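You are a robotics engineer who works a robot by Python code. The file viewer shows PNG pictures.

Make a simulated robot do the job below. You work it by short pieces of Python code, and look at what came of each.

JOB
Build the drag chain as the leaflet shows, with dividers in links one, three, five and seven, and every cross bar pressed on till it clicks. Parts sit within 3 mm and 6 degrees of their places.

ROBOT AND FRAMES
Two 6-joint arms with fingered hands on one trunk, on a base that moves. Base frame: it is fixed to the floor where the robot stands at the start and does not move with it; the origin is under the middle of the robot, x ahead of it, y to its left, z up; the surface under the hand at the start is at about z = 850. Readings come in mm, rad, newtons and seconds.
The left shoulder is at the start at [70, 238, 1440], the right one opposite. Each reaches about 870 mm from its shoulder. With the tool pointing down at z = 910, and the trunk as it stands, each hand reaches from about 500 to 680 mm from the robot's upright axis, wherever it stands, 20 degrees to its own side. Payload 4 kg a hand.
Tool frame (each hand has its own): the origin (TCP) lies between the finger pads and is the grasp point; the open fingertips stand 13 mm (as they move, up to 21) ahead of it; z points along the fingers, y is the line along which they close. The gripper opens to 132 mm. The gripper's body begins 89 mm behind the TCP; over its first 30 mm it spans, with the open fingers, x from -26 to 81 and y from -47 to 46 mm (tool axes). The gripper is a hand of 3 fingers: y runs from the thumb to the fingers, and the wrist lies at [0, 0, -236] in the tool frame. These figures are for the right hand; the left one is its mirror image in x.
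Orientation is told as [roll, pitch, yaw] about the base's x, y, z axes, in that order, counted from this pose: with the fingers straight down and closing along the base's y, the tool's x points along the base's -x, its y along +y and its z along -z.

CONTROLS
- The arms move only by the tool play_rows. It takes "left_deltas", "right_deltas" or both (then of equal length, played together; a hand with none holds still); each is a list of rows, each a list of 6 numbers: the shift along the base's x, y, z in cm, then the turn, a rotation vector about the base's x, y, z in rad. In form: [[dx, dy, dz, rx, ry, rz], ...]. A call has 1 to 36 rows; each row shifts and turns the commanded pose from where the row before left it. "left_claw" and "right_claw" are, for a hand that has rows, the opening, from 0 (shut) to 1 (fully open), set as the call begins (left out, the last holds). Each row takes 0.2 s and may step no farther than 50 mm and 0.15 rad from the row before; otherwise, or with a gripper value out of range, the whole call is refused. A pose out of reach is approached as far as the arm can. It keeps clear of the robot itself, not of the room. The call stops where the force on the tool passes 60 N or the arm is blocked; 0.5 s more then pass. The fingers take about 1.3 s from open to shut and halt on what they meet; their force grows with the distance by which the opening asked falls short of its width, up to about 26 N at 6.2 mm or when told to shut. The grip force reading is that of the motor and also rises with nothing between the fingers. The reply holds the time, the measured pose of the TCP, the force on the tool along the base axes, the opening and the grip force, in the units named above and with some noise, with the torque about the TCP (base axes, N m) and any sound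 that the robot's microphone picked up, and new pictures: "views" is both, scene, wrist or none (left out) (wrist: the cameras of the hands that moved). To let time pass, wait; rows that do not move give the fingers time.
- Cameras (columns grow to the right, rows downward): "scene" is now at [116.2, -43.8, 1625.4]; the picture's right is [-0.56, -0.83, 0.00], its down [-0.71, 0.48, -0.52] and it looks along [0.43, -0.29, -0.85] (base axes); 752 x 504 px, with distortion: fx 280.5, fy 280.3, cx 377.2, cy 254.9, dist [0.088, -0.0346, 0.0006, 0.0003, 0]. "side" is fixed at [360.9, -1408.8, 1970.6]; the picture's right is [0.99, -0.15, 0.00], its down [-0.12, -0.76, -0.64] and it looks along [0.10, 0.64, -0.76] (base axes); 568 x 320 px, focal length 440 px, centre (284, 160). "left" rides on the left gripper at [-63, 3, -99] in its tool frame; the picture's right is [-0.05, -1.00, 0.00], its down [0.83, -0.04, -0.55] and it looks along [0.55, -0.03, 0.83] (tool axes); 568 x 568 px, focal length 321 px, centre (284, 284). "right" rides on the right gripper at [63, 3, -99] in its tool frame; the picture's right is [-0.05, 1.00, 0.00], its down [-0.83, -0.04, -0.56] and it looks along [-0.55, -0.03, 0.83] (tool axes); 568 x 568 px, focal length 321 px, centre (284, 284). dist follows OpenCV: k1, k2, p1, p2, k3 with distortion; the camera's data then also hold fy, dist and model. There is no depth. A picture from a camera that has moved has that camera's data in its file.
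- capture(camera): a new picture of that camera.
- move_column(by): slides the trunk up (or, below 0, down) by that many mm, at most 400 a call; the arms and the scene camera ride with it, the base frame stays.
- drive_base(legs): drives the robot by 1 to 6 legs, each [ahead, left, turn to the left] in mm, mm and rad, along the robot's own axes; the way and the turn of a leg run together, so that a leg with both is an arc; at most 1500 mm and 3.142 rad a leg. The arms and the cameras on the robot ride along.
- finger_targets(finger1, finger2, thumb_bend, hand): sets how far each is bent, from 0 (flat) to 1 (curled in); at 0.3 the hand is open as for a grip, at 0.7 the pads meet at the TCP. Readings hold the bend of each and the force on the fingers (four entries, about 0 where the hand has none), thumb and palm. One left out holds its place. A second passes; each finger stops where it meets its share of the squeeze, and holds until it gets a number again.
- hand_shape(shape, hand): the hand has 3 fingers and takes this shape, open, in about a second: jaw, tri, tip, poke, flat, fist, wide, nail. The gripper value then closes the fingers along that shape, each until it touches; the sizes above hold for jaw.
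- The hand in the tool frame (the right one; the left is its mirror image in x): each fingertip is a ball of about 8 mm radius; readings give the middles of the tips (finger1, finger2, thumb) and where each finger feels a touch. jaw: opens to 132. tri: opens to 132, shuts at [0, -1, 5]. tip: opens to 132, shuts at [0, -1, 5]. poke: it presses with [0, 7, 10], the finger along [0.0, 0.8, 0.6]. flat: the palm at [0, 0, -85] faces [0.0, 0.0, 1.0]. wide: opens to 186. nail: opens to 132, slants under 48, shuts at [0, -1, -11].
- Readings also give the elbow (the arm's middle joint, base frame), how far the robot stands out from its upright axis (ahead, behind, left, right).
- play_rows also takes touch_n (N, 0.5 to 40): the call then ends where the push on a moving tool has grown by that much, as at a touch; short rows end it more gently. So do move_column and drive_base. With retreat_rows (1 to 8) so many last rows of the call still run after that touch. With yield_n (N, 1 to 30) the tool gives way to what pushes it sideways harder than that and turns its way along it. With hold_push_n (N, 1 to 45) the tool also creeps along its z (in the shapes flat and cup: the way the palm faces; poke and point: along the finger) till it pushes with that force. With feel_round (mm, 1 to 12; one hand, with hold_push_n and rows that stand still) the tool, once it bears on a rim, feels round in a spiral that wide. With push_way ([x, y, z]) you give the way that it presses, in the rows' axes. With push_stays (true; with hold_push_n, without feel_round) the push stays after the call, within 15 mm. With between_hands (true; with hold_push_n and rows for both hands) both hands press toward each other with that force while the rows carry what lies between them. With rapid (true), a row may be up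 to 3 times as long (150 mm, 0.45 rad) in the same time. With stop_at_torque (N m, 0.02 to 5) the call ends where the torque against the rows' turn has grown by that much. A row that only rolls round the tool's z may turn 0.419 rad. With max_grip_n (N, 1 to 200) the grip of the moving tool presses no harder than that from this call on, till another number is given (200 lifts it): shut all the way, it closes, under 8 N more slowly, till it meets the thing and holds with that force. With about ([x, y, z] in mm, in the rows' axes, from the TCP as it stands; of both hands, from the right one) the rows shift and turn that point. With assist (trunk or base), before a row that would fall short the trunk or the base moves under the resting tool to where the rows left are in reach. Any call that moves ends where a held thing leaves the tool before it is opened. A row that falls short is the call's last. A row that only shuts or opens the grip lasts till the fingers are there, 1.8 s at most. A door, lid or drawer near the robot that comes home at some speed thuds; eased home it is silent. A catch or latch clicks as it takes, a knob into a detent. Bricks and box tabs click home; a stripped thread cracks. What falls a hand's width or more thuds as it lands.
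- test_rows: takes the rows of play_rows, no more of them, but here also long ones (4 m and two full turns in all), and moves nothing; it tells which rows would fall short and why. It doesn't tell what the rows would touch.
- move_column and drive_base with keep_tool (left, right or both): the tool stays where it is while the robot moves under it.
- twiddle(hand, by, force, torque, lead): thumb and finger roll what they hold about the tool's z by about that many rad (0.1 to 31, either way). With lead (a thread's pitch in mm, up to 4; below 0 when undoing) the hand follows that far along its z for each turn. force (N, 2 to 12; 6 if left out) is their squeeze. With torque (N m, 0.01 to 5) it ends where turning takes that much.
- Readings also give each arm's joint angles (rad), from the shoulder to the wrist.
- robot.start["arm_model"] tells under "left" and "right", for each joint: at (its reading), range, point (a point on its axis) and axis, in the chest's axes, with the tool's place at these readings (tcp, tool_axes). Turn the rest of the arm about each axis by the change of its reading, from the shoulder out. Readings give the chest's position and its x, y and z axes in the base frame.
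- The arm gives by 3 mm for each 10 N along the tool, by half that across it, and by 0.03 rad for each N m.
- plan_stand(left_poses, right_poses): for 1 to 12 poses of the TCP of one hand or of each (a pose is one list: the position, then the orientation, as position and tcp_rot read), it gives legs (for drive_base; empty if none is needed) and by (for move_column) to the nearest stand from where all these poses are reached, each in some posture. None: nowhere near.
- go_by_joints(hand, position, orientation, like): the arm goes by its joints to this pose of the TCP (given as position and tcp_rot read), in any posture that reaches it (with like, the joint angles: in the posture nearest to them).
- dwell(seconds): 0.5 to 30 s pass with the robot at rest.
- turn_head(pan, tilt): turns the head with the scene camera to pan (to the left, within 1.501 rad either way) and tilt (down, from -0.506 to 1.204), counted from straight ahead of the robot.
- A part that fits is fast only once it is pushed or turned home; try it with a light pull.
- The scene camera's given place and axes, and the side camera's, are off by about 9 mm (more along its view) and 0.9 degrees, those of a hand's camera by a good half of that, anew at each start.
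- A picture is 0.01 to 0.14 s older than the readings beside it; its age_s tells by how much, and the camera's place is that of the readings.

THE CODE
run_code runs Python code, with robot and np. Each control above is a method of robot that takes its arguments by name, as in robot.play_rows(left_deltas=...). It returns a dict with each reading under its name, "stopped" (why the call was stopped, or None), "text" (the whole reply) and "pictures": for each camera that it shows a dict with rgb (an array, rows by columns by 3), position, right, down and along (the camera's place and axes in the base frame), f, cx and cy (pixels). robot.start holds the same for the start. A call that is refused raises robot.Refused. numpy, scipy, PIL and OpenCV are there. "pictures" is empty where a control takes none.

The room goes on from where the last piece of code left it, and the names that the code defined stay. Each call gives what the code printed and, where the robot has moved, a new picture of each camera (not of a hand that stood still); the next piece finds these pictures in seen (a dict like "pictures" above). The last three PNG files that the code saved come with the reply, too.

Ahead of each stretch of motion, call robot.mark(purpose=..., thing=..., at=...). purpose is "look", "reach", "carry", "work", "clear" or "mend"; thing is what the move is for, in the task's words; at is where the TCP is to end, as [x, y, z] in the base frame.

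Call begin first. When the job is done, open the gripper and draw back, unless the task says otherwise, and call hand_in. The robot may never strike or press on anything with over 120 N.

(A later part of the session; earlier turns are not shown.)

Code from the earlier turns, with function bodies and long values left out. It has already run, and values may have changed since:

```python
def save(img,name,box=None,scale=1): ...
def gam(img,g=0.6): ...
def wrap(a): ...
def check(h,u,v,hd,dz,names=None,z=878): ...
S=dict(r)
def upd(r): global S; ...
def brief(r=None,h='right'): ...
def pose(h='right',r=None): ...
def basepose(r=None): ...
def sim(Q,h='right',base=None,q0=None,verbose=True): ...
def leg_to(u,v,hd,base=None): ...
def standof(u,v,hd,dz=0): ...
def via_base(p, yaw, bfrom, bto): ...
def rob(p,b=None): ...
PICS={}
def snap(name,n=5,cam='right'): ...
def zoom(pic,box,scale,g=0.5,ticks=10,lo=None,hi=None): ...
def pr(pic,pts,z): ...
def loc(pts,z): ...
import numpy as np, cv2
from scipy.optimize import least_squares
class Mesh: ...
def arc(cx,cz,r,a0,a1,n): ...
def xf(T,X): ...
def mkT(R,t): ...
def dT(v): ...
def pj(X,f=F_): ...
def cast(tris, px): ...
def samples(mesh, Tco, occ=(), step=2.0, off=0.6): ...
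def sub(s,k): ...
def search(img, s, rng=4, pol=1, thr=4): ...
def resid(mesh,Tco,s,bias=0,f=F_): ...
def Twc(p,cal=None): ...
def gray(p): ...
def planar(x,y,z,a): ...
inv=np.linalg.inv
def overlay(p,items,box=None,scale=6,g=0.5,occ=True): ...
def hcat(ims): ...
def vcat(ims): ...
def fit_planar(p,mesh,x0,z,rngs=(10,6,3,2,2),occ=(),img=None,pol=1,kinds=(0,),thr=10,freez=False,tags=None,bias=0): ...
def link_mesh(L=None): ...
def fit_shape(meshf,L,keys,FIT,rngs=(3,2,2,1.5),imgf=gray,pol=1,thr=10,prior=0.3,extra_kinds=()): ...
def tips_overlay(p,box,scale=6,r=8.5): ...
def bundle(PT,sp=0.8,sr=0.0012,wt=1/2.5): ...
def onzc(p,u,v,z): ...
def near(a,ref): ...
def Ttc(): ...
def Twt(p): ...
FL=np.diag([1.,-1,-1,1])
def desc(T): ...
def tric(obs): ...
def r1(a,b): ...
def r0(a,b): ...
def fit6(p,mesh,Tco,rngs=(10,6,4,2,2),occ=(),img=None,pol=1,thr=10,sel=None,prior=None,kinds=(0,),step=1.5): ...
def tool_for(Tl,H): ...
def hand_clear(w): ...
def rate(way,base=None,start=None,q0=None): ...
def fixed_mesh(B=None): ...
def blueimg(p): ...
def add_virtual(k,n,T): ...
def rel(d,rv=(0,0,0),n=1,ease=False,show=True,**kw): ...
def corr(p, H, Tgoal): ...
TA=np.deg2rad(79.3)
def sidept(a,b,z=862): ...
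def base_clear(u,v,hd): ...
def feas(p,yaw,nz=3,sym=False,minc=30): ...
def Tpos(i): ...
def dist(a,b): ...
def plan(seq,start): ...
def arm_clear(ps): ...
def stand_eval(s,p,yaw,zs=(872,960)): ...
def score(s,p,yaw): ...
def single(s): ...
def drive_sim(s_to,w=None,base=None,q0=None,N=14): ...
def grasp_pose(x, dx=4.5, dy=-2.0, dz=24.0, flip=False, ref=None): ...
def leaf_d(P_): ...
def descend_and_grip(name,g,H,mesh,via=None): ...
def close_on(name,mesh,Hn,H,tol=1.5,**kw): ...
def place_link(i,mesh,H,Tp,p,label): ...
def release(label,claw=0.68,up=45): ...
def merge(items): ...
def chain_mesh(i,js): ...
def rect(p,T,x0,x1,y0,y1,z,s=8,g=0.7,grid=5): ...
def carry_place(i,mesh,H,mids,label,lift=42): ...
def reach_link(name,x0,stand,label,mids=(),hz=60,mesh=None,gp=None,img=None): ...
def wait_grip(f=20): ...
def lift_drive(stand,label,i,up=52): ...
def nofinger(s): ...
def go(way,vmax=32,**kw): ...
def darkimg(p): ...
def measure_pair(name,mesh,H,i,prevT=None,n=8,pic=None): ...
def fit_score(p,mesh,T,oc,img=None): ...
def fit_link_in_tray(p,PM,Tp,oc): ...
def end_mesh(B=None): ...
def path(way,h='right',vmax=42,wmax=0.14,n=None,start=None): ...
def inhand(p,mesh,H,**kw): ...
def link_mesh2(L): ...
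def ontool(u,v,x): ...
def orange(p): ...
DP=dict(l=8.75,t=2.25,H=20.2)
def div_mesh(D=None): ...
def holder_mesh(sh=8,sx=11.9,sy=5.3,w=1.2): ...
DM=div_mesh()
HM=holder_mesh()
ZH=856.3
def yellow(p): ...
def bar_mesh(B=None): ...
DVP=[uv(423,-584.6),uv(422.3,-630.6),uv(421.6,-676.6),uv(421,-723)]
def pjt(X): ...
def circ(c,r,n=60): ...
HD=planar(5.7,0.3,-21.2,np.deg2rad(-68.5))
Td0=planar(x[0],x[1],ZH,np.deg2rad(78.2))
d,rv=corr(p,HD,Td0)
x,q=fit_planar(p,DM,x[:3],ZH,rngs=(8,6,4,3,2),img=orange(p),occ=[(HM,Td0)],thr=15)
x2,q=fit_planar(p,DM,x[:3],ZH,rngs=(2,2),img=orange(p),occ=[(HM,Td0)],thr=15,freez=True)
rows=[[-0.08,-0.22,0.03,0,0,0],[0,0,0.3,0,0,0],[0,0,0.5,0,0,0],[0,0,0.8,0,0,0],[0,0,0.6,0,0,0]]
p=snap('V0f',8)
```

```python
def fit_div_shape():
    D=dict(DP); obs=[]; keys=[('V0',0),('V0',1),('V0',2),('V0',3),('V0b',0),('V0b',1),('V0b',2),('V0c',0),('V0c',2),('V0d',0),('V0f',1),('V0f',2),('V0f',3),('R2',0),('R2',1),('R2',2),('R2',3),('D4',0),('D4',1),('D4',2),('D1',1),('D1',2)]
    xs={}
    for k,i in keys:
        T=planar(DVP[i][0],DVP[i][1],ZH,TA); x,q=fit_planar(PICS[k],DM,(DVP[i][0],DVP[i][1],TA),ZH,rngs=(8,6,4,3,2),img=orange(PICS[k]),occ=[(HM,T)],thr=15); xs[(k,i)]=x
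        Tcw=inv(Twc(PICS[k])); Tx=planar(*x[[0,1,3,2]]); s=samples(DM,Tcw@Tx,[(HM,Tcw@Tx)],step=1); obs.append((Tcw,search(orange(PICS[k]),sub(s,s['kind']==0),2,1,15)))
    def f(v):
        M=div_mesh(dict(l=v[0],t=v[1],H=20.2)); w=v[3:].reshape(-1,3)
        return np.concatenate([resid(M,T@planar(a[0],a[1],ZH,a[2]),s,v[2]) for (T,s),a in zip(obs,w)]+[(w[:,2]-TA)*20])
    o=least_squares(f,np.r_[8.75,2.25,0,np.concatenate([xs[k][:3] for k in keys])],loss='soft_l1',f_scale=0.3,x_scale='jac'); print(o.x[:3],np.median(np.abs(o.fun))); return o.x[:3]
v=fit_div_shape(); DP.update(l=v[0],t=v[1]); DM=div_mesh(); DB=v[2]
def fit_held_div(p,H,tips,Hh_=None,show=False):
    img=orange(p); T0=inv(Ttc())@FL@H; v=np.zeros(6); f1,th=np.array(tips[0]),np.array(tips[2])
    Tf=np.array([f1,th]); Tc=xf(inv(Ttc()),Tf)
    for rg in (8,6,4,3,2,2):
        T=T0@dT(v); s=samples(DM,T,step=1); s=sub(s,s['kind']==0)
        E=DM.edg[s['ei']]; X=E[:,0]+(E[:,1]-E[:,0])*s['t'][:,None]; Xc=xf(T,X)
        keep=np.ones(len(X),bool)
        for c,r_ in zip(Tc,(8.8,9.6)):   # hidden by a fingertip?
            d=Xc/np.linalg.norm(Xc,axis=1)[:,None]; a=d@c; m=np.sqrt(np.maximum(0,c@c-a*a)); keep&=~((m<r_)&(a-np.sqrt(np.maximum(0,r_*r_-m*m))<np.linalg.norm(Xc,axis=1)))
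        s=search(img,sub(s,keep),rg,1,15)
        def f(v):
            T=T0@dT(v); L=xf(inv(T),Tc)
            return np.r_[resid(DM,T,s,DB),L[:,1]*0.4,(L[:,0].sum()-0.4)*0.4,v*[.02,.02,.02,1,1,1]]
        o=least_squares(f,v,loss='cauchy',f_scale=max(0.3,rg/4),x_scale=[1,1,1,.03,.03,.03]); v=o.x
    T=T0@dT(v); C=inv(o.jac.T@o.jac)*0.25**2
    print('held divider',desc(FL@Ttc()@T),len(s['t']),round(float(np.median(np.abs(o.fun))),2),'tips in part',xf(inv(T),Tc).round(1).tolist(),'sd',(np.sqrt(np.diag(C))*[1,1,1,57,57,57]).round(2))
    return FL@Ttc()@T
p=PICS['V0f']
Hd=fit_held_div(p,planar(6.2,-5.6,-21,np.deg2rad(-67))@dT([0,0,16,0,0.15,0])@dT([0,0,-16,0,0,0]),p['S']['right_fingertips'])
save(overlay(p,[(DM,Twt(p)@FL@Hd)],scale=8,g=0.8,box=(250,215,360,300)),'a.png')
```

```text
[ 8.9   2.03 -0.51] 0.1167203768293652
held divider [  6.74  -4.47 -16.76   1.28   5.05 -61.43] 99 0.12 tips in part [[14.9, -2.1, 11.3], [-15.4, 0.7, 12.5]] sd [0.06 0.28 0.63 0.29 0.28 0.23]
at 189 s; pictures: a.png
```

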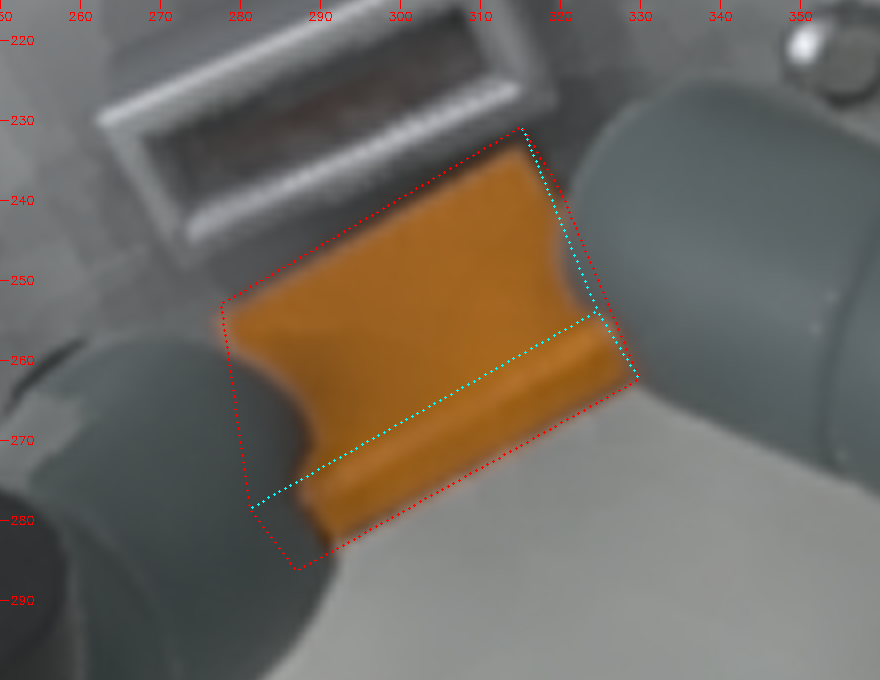

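```python
def chan(p,c):
    a=p['f32']; v=a[...,c] if isinstance(c,int) else (a[...,0]-a[...,2])*1.5+20
    return dict(f32=np.repeat(v[...,None],3,2),rgb=p['rgb'])
p=snap('V0f',16)
save(vcat([hcat([zoom(chan(p,c),(265,222,340,295),9,0.8,ticks=5) for c in (0,2)]),hcat([zoom(chan(p,'d'),(265,222,340,295),9,0.8,ticks=5),zoom(p,(265,222,340,295),9,0.8,ticks=5)])]),'a.png')
```

```text
at 189 s; pictures: a.png
```

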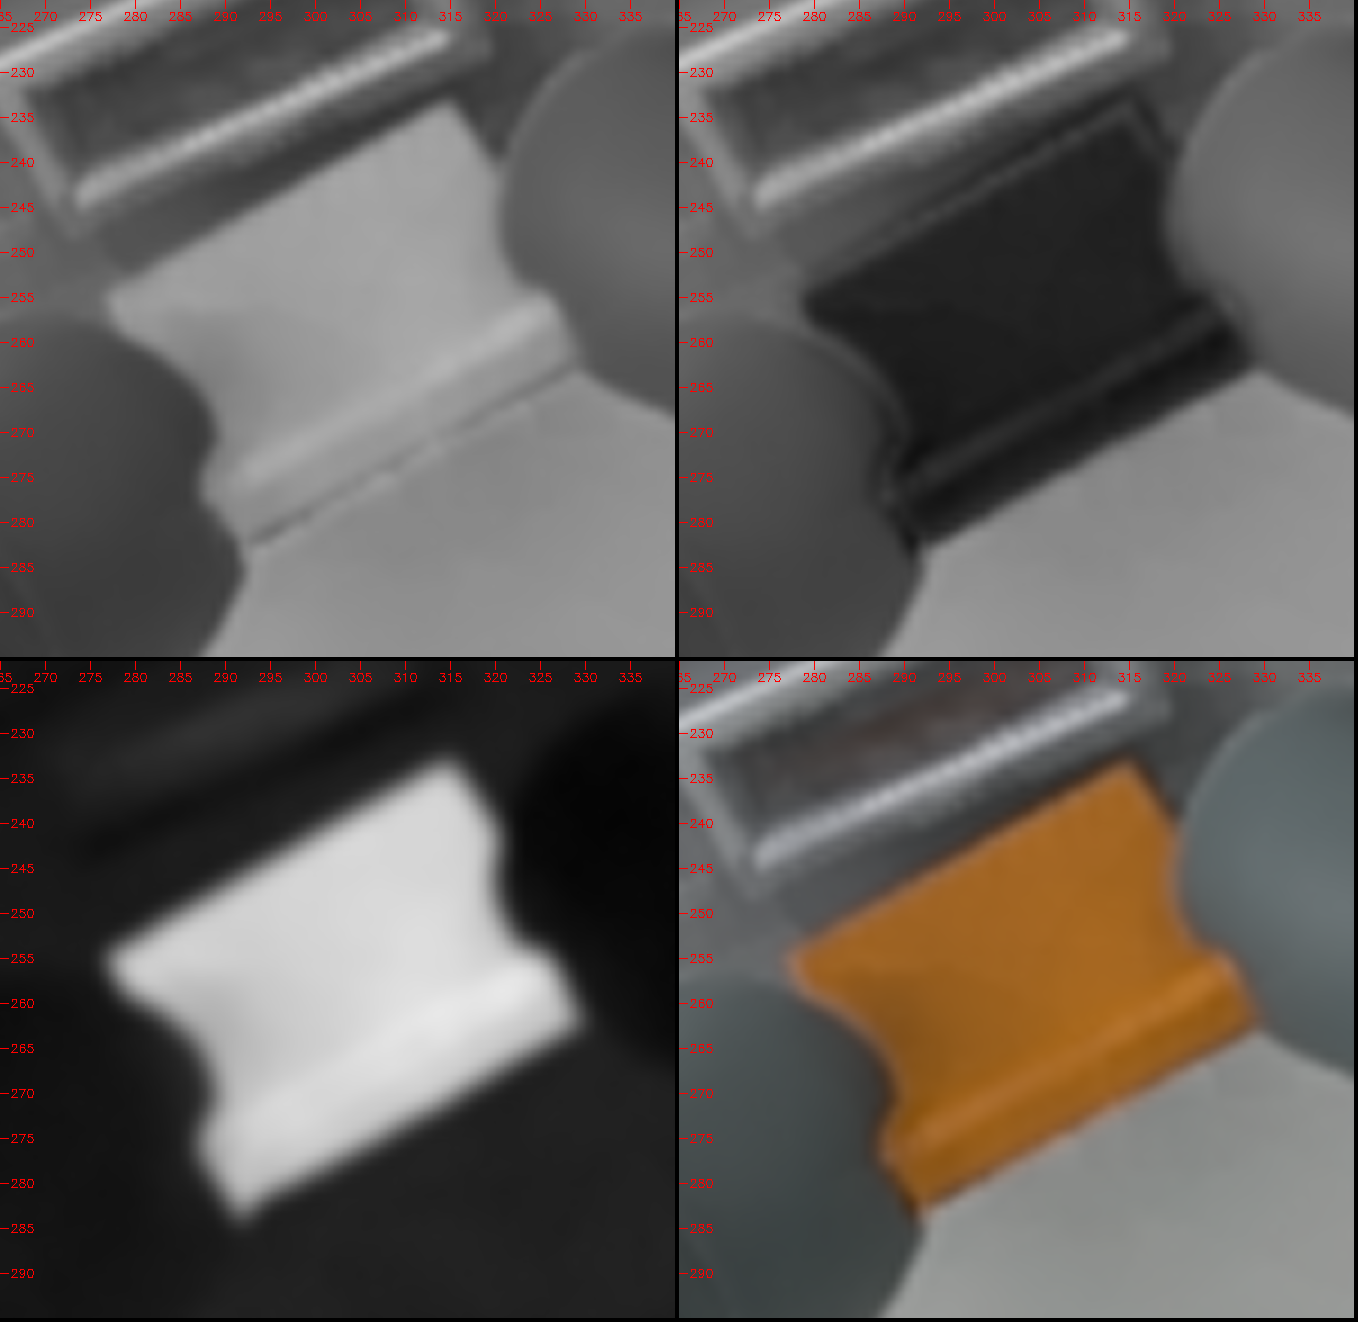

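```python
import inspect
p=snap('V0g',8)
print(S['text'])
a=np.array(p.get('f32',p['rgb']),np.float32)
box=[250,205,360,315]
z1=zoom(p,box,8,0.5)
d=a[...,0]-a[...,2]
pd={'rgb':np.repeat(np.clip(d*2+20,0,255)[...,None],3,2)}
z2=zoom(pd,box,8,0.8)
save(hcat([z1,z2]),'z.png') if False else None
from PIL import Image
Image.fromarray(np.hstack([z1,z2]).astype(np.uint8)).save('z.png')
Image.fromarray(gam(a,0.6).astype(np.uint8)).save('full.png')
print(DP, DB)
print(DM.__dict__.keys())
```

```text
clock: 189.0
left_position: [259.6, 318.4, 1238.1]
left_tcp_rot: [0.001, -0.598, 0.28]
left_force: [0.1, -0.4, -0.6]
left_moment: [0.02, -0.01, 0.02]
left_grip_width: 131.9
left_gripper_force: 0.1
left_shape: jaw
left_bend: [0.3, 0.3, 0.3]
left_finger forces: [0.0, 0.0, 0.0, 0.0, 0.1, 0.0]
left_fingertips: [[-11.6, 74.3, 5.3], [12.1, 74.3, 4.8], [-0.3, -74.7, 4.1]]
left_joint angles: [0.141, 0.955, 0.0, 2.143, 0.824, -1.48, 2.033]
left_elbow: [-160.6, 323.2, 1311.0]
right_position: [319.7, -652.8, 899.4]
right_tcp_rot: [0.003, -0.004, -0.578]
right_force: [0.3, 1.0, 0.0]
right_moment: [0.0, 0.01, -0.01]
right_grip_width: 15.1
right_gripper_force: 7.9
right_shape: fingers
right_bend: [0.62, 0.28, 0.7]
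right_finger forces: [8.3, 0.0, 0.0, 0.1, 8.2, 0.0]
right_fingertips: [[12.2, 19.5, 6.9], [-11.8, 76.2, 5.4], [0.3, -8.2, 2.9]]
right_touch: [[8.4, 15.0, 6.6], -, [3.3, -2.4, 4.3]]
right_joint angles: [-0.246, 0.866, 0.0, 1.293, 0.941, -1.145, -0.946]
right_elbow: [36.8, -638.6, 1280.9]
right joints allow a turn about the tool's z of: [3.84, -1.92]
trunk travel left (down, up): [-936.0, 4.0]
robot x, y, heading: [-143.6, -189.7, 0.279]
stands out: [552.0, 261.0, 579.0, 615.0]
chest position: [-142.1, -192.1, 1490.1]
chest axes: [[0.9616, 0.2746, -0.0014], [-0.2746, 0.9616, 0.0003], [0.0015, 0.0001, 1.0]]
head pan, tilt: [-0.599, 1.021]
{'l': 8.90166599775686, 't': 2.030443673696669, 'H': 20.2} -0.5056290144190674
dict_keys(['tri', 'edg', 'tag'])
at 189 s; pictures: z.png, full.png
```

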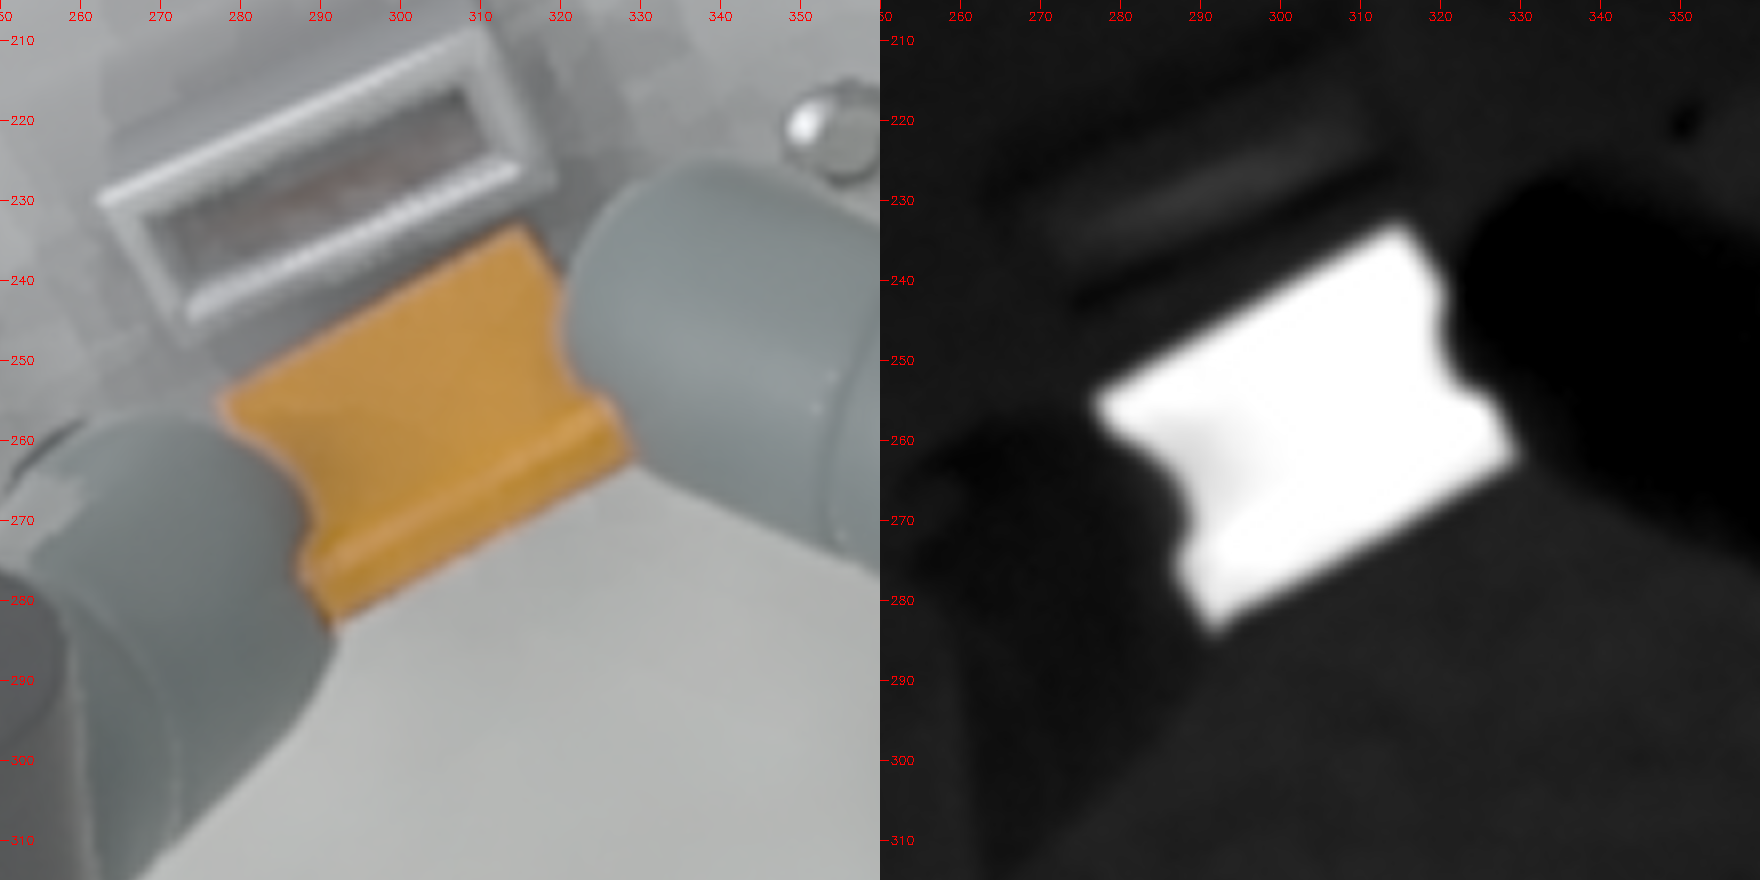

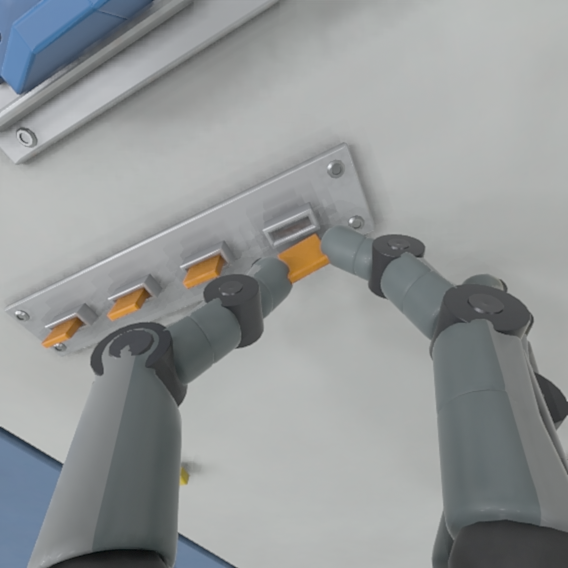

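```python
from scipy.optimize import least_squares
def rb(p):
    a=np.array(p.get('f32',p['rgb']),np.float32); return a[...,0]-a[...,2]
def contour_pts(img,box,lev):
    x0,y0,x1,y1=box; s=8
    M=np.array([[s,0,-x0*s],[0,s,-y0*s]],np.float32)
    im=cv2.warpAffine(img,M,((x1-x0)*s,(y1-y0)*s),flags=cv2.INTER_CUBIC)
    cs,_=cv2.findContours((im>lev).astype(np.uint8),cv2.RETR_EXTERNAL,cv2.CHAIN_APPROX_NONE)
    c=max(cs,key=len)[:,0,:].astype(float)
    return c/s+[x0,y0]
d=rb(p); print(d[255,300],d[245,305],d[275,298],d[240,285],d[280,320])
C=contour_pts(d,[268,224,338,292],55)
print(len(C)); print(C[::16].round(1).tolist())
# zoom on the standing dividers for their shape
Image.fromarray(zoom(p,[30,235,240,360],7,0.7).astype(np.uint8)).save('z.png')
print(DM.edg.round(1).tolist())
```

```text
120.75 123.375 118.75 -5.875 -1.375
1076
[[313.9, 233.9], [311.9, 234.8], [309.9, 235.9], [307.9, 236.9], [305.9, 238.0], [303.9, 239.1], [301.9, 240.2], [299.9, 241.4], [297.9, 242.6], [295.9, 243.9], [293.9, 245.0], [291.9, 246.1], [289.9, 247.2], [287.9, 248.5], [285.9, 249.6], [283.9, 250.8], [281.9, 252.0], [279.9, 253.2], [278.0, 254.6], [277.9, 256.6], [279.2, 258.6], [281.2, 259.9], [283.2, 261.0], [285.2, 262.5], [287.1, 264.4], [288.2, 266.4], [288.9, 268.4], [289.1, 270.4], [288.5, 272.4], [287.9, 274.4], [287.9, 276.4], [288.6, 278.4], [289.9, 280.4], [291.4, 282.4], [293.4, 281.9], [295.4, 280.8], [297.4, 279.9], [299.4, 278.9], [301.4, 277.9], [303.4, 276.9], [305.4, 275.8], [307.4, 274.8], [309.4, 273.5], [311.4, 272.5], [313.4, 271.5], [315.4, 270.2], [317.4, 269.0], [319.4, 267.9], [321.4, 266.6], [323.4, 265.5], [325.4, 264.4], [327.4, 263.1], [328.6, 261.4], [328.0, 259.4], [327.2, 257.4], [326.0, 255.4], [324.1, 254.1], [322.1, 253.0], [320.9, 251.0], [320.1, 249.0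], [319.8, 247.0], [319.8, 245.0], [320.0, 243.0], [319.9, 241.0], [318.9, 239.0], [317.8, 237.0], [316.2, 235.1], [314.4, 233.9]]
[[[-8.9, -2.0, 0.0], [8.9, -2.0, 0.0]], [[-8.9, 2.0, 0.0], [8.9, 2.0, 0.0]], [[-8.9, -2.0, 0.0], [-8.9, 2.0, 0.0]], [[8.9, -2.0, 0.0], [8.9, -2.0, 20.2]], [[8.9, 2.0, 0.0], [8.9, 2.0, 20.2]], [[8.9, -2.0, 0.0], [8.9, 2.0, 0.0]], [[8.9, -2.0, 20.2], [-8.9, -2.0, 20.2]], [[8.9, 2.0, 20.2], [-8.9, 2.0, 20.2]], [[8.9, -2.0, 20.2], [8.9, 2.0, 20.2]], [[-8.9, -2.0, 20.2], [-8.9, -2.0, 0.0]], [[-8.9, 2.0, 20.2], [-8.9, 2.0, 0.0]], [[-8.9, -2.0, 20.2], [-8.9, 2.0, 20.2]]]
at 189 s; pictures: z.png
```

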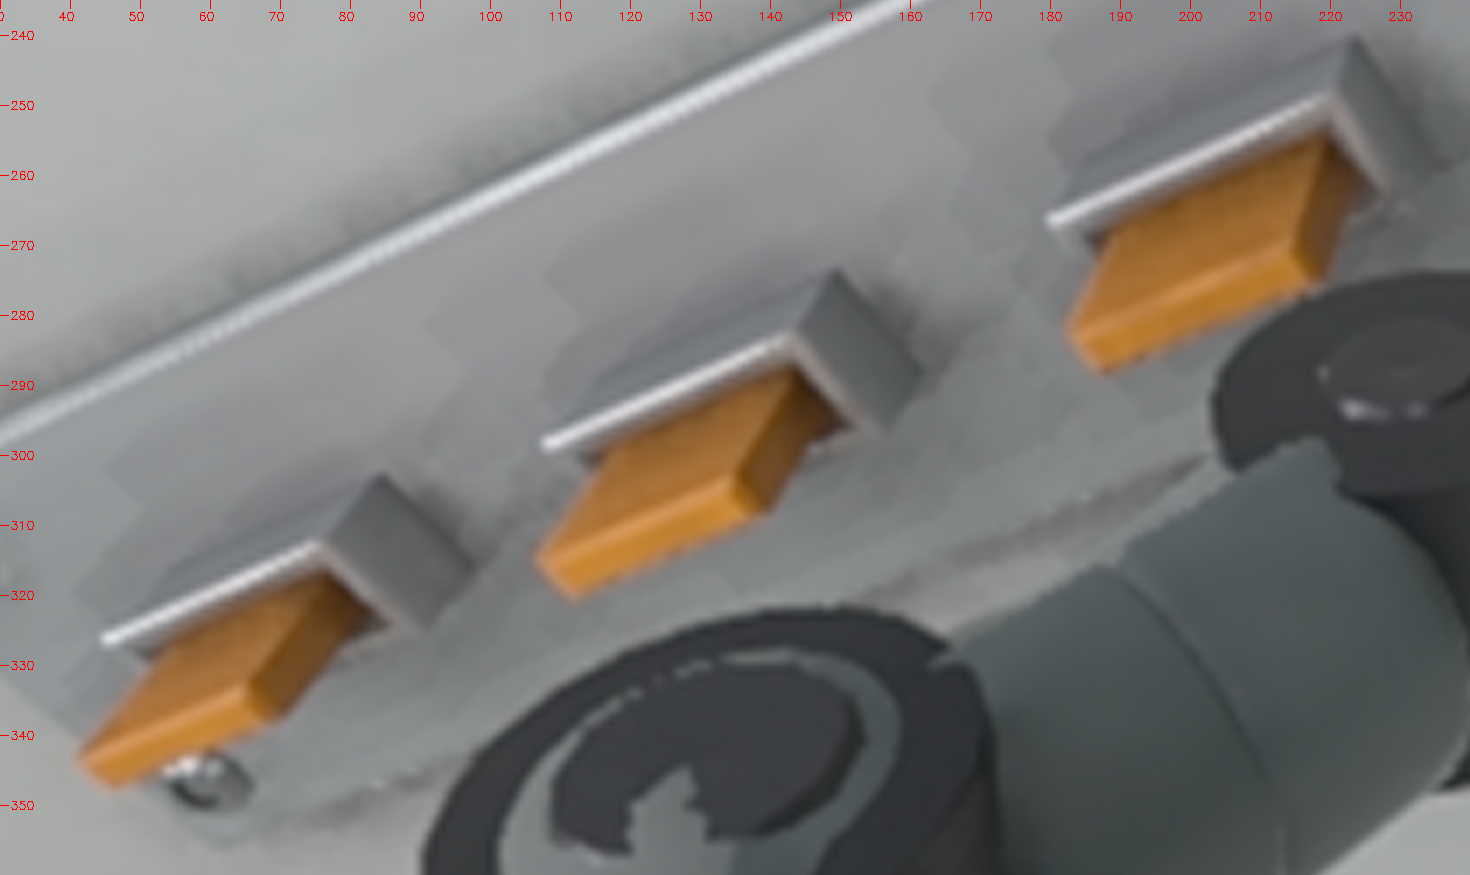

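```python
def line_d(A,B,P):
    t=(B-A)/np.linalg.norm(B-A); n=np.array([-t[1],t[0]]); return (P-A)@n
def fit_div2(p,H0,tips,box=None,lev=None,show=True,wt=0.5):
    d=rb(p); l,t,Hh=8.9,2.03,20.2
    T0=inv(Ttc())@FL@H0
    if box is None:
        q=pj(xf(T0,DM.edg.reshape(-1,3))); box=[int(q[:,0].min()-16),int(q[:,1].min()-16),int(q[:,0].max()+16),int(q[:,1].max()+16)]
    sub_=d[box[1]:box[3],box[0]:box[2]]; lev=(np.percentile(sub_,92)+np.percentile(sub_,20))/2 if lev is None else lev
    C=contour_pts(d,box,lev)[::4]
    Tc=xf(inv(Ttc()),np.array([tips[0],tips[2]])); v=np.zeros(6)
    K=np.array([[sx*l,sy*t,z] for sx in (-1,1) for sy in (-1,1) for z in (0,Hh)])
    def hull(v):
        q=pj(xf(T0@dT(v),K)); h=cv2.convexHull(q.astype(np.float32),returnPoints=False)[:,0]; return q,h
    def sd(v):
        q,h=hull(v); P=q[h]; c=P.mean(0); D=[]
        for i in range(len(P)):
            A,B=P[i],P[(i+1)%len(P)]; s=np.sign(line_d(A,B,c[None])[0]); D.append(-s*line_d(A,B,C))
        return np.max(D,axis=0)   # >0 outside
    # contour points close to a fingertip's outline are not the part's own edge
    qt=pj(Tc); rt=321.4*np.array([8.6,9.4])/Tc[:,2]
    free=np.all(np.linalg.norm(C[:,None]-qt[None],axis=2)>rt*1.06,axis=1)
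    for fs in (3,1.5,0.7,0.35):
        def f(v):
            L=xf(inv(T0@dT(v)),Tc); r=sd(v)+0.15
            return np.r_[np.where(free,r,np.maximum(r,0)),L[:,1]*wt,(L[:,0].sum()-0.4)*wt,v*[.01,.01,.01,.5,.5,.5]]
        o=least_squares(f,v,loss='cauchy',f_scale=fs,x_scale=[1,1,1,.03,.03,.03]); v=o.x
    T=T0@dT(v); Cv=inv(o.jac.T@o.jac)*0.3**2; H=FL@Ttc()@T
    print('held',desc(H),'n',free.sum(),'med',np.median(np.abs(o.fun[:len(C)][free])).round(2),'tips',xf(inv(T),Tc).round(1).tolist(),'sd',(np.sqrt(np.diag(Cv))*[1,1,1,57,57,57]).round(2))
    im=zoom(p,box,9,0.5); q,h=hull(v)
    for e in DM.edg:
        a_,b_=(pj(xf(T,e))-box[:2])*9; cv2.line(im,tuple(a_.round().astype(int).tolist()),tuple(b_.round().astype(int).tolist()),(0,0,255),1)
    for c,fr in zip(C,free): cv2.circle(im,tuple(((c-box[:2])*9).round().astype(int).tolist()),1,(0,255,0) if fr else (255,0,0),-1)
    for c,r_ in zip(qt,rt): cv2.circle(im,tuple(((c-box[:2])*9).round().astype(int).tolist()),int(r_*9),(255,255,0),1)
    return H,im
H0=planar(5.7,3,-21,np.deg2rad(-68.5))@dT([0,0,0,0,np.deg2rad(-8),0])
tips=S['right_fingertips']
ims=[]
for wt in (0.2,1.0):
    Hd,im=fit_div2(p,H0,tips,box=[262,215,345,298],wt=wt); ims.append(im)
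Image.fromarray(np.hstack(ims).astype(np.uint8)).save('z.png')
```

```text
held [  5.81  -4.43 -17.15  -0.89   6.06 -62.42] n 146 med 0.1 tips [[15.1, -1.5, 11.9], [-15.2, 0.8, 12.7]] sd [0.15 0.25 0.52 0.23 0.32 0.23]
held [  5.83  -4.43 -17.1   -0.91   6.03 -62.42] n 146 med 0.1 tips [[15.1, -1.5, 11.8], [-15.2, 0.7, 12.7]] sd [0.15 0.25 0.52 0.23 0.28 0.22]
at 189 s; pictures: z.png
```

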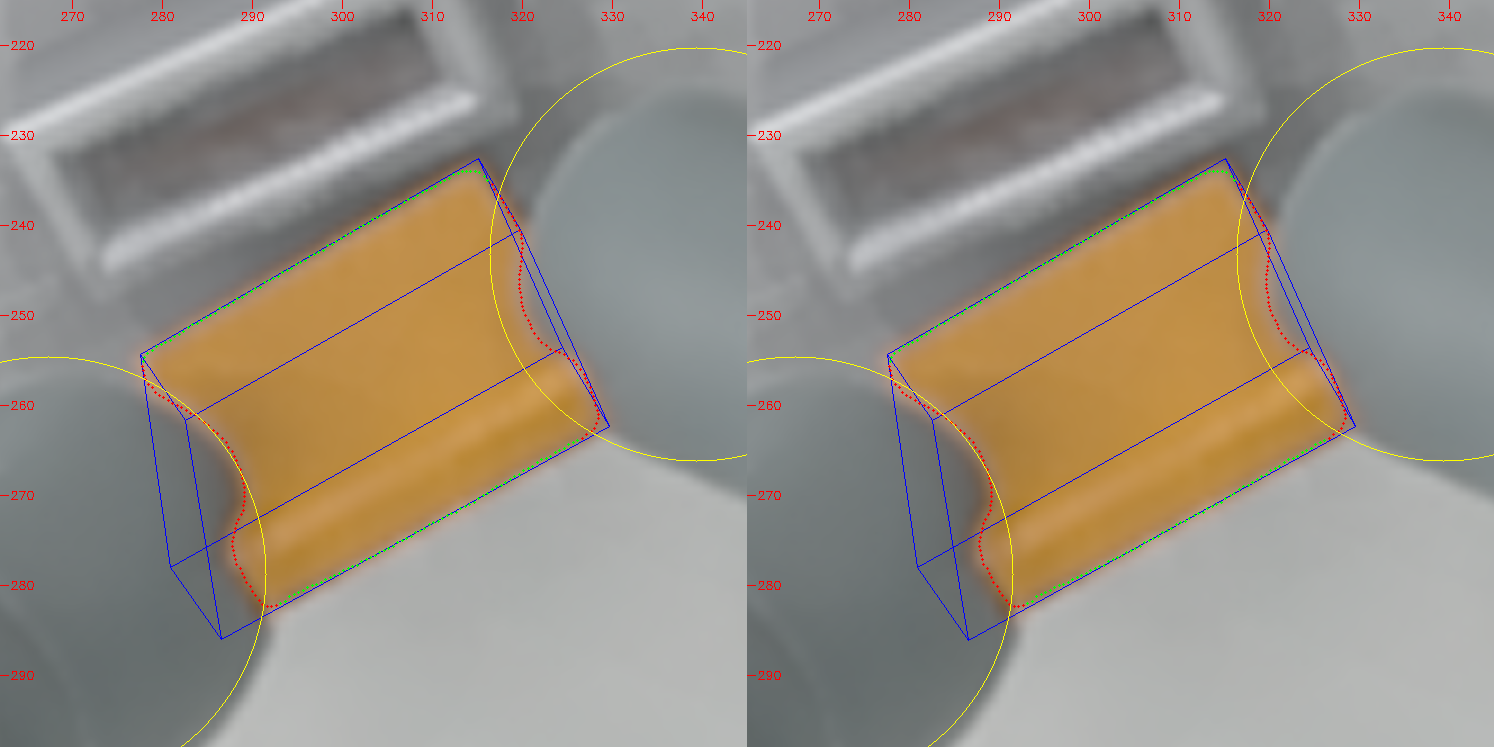

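```python
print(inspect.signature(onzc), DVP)
for a_,b_ in [((182.2,283.5),(214.5,269.5)),((187,289),(218.5,275.5)),((106.3,315),(134,303)),((112,321),(139.8,309)),((41,343.5),(65,333)),((46.5,348.3),(70.3,338))]:
    A=onzc(p,a_,876.5) if True else None
    B=onzc(p,b_,876.5)
    print(np.round(A,1),np.round(B,1),np.linalg.norm(np.array(A)-np.array(B)).round(2))
print([k for k in PICS if k.startswith('V')])
ims=[]
for k in [k for k in PICS if k.startswith('V0')]:
    im=zoom(PICS[k],[235,195,365,305],5,0.6); cv2.putText(im,k,(10,540),0,1,(255,0,0),2); ims.append(im)
while len(ims)%3: ims.append(np.zeros_like(ims[0]))
Image.fromarray(np.vstack([np.hstack(ims[i:i+3]) for i in range(0,len(ims),3)]).astype(np.uint8)).save('z.png')
```

```text
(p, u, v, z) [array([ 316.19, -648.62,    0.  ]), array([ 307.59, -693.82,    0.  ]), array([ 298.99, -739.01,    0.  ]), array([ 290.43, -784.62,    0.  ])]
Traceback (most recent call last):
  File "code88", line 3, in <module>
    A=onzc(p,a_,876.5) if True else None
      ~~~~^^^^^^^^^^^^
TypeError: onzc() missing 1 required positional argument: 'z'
at 189 s; pictures: none, as the robot has not moved
```

```python
for a_,b_ in [((182.2,283.5),(214.5,269.5)),((187,289),(218.5,275.5)),((106.3,315),(134,303)),((112,321),(139.8,309)),((41,343.5),(65,333)),((46.5,348.3),(70.3,338))]:
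    A=onzc(p,*a_,876.5)
    B=onzc(p,*b_,876.5)
    print(np.round(A,1),np.round(B,1),np.linalg.norm(np.array(A)-np.array(B)).round(2))
print([k for k in PICS if k.startswith('V')])
ims=[]
for k in [k for k in PICS if k.startswith('V0')]:
    im=zoom(PICS[k],[235,195,365,305],5,0.6); cv2.putText(im,k,(10,540),0,1,(255,0,0),2); ims.append(im)
while len(ims)%3: ims.append(np.zeros_like(ims[0]))
Image.fromarray(np.vstack([np.hstack(ims[i:i+3]) for i in range(0,len(ims),3)]).astype(np.uint8)).save('z.png')
```

```text
[ 305.3 -703.   876.5] [ 308.5 -685.5  876.5] 17.81
[ 308.9 -703.5  876.5] [ 312.  -686.3  876.5] 17.52
[ 296.4 -747.9  876.5] [ 299.6 -730.6  876.5] 17.66
[ 300.6 -748.9  876.5] [ 303.8 -731.2  876.5] 17.95
[ 288.2 -793.1  876.5] [ 291.4 -775.8  876.5] 17.63
[ 292.  -794.1  876.5] [ 295.1 -776.7  876.5] 17.63
['V0', 'V0b', 'V0c', 'V0d', 'V0e', 'V0f', 'V0g']
at 189 s; pictures: z.png
```

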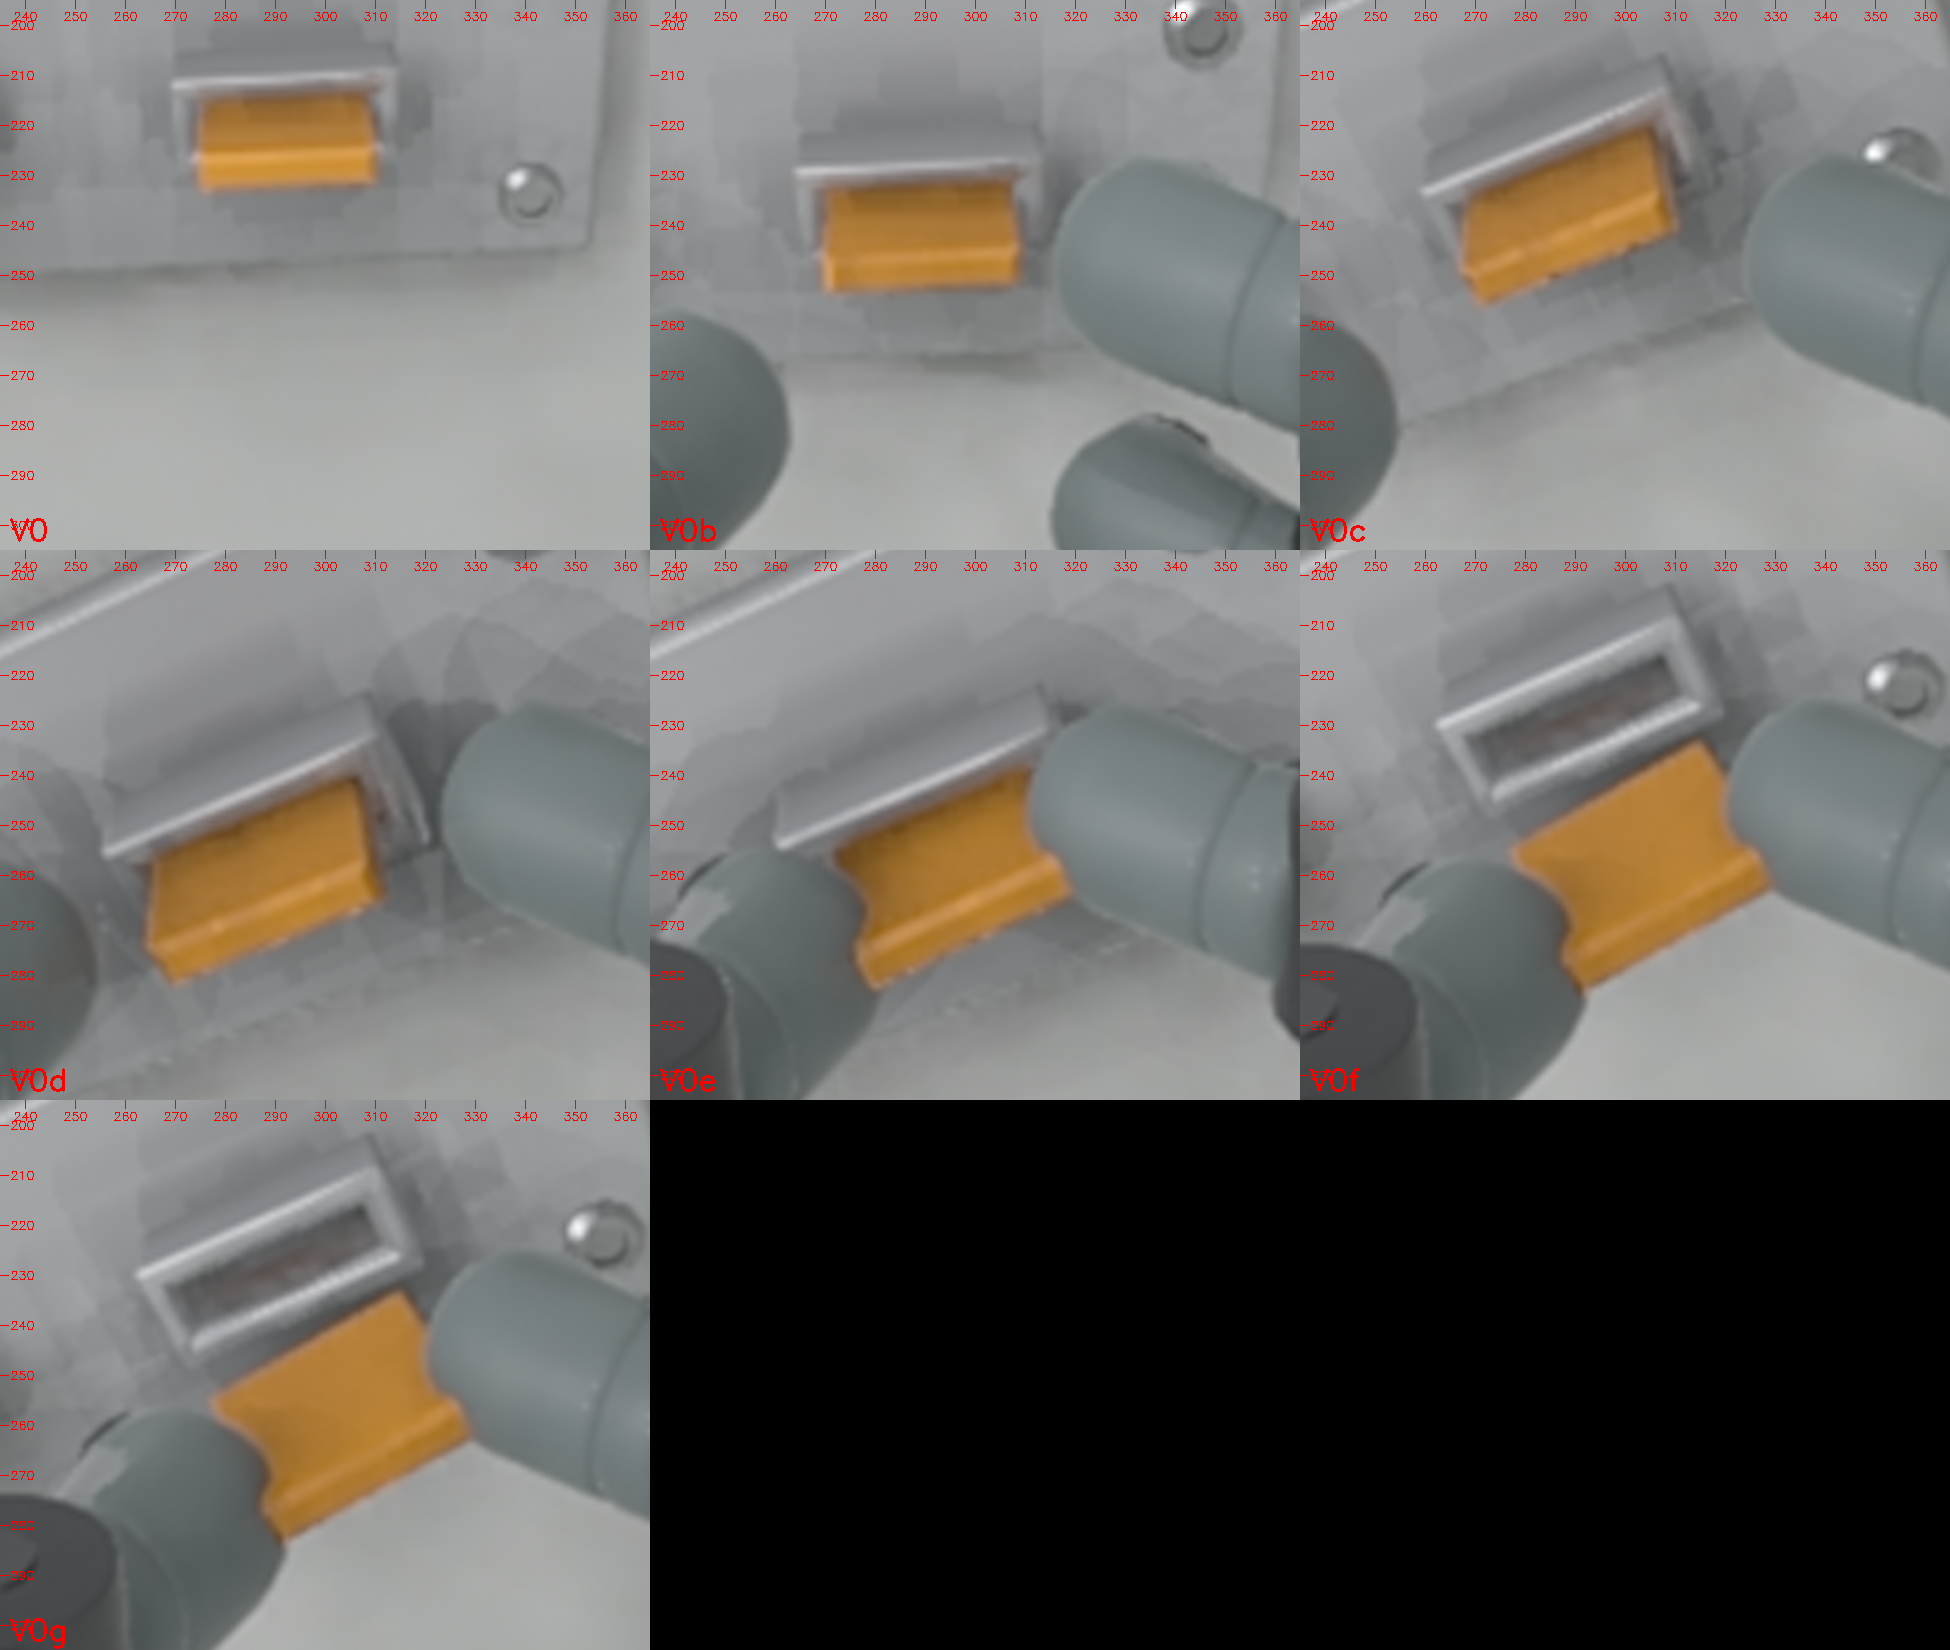

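```python
def rbn(p):
    a=np.array(p.get('f32',p['rgb']),np.float32); return a[...,0]-a[...,2]
def poly_sd(q,C):
    h=cv2.convexHull(q.astype(np.float32),returnPoints=False)[:,0]; P=q[h]; c=P.mean(0); D=[]
    for i in range(len(P)):
        A,B=P[i],P[(i+1)%len(P)]; s=np.sign(line_d(A,B,c[None])[0]); D.append(-s*line_d(A,B,C))
    return np.max(D,axis=0)
out=[]
for k in ['V0','V0b','V0c','V0d','V0e']:
    q=PICS[k]; print(k,q['S']['right_position'],q['S']['right_tcp_rot'],Twt(q)[:3,3].round(1))
ims=[]
for k,box in [('V0b',[258,220,322,262]),('V0d',[250,225,325,290]),('V0e',[258,222,333,290]),('V0g',[266,222,341,292])]:
    q=PICS[k]; a=np.array(q.get('f32',q['rgb']),np.float32)
    b=[box[0],box[1],box[0]+75,box[1]+70]
    ims.append(zoom(q,b,12,1.0,lo=20,hi=180))
Image.fromarray(np.vstack([np.hstack(ims[:2]),np.hstack(ims[2:])]).astype(np.uint8)).save('z.png')
```

```text
V0 [315.6, -649.7, 925.3] [0.0, -0.005, -0.19] [ 315.9 -650.9  926.4]
V0b [314.1, -648.3, 906.5] [-0.002, -0.005, -0.19] [ 313.9 -648.9  907.2]
V0c [321.5, -652.1, 894.9] [0.0, 0.011, -0.555] [ 323.2 -651.5  894.9]
V0d [321.1, -650.1, 876.4] [0.003, -0.002, -0.578] [ 320.6 -651.3  875.6]
V0e [318.6, -653.8, 876.6] [0.001, -0.004, -0.578] [ 320.2 -653.2  877.8]
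at 189 s; pictures: z.png
```

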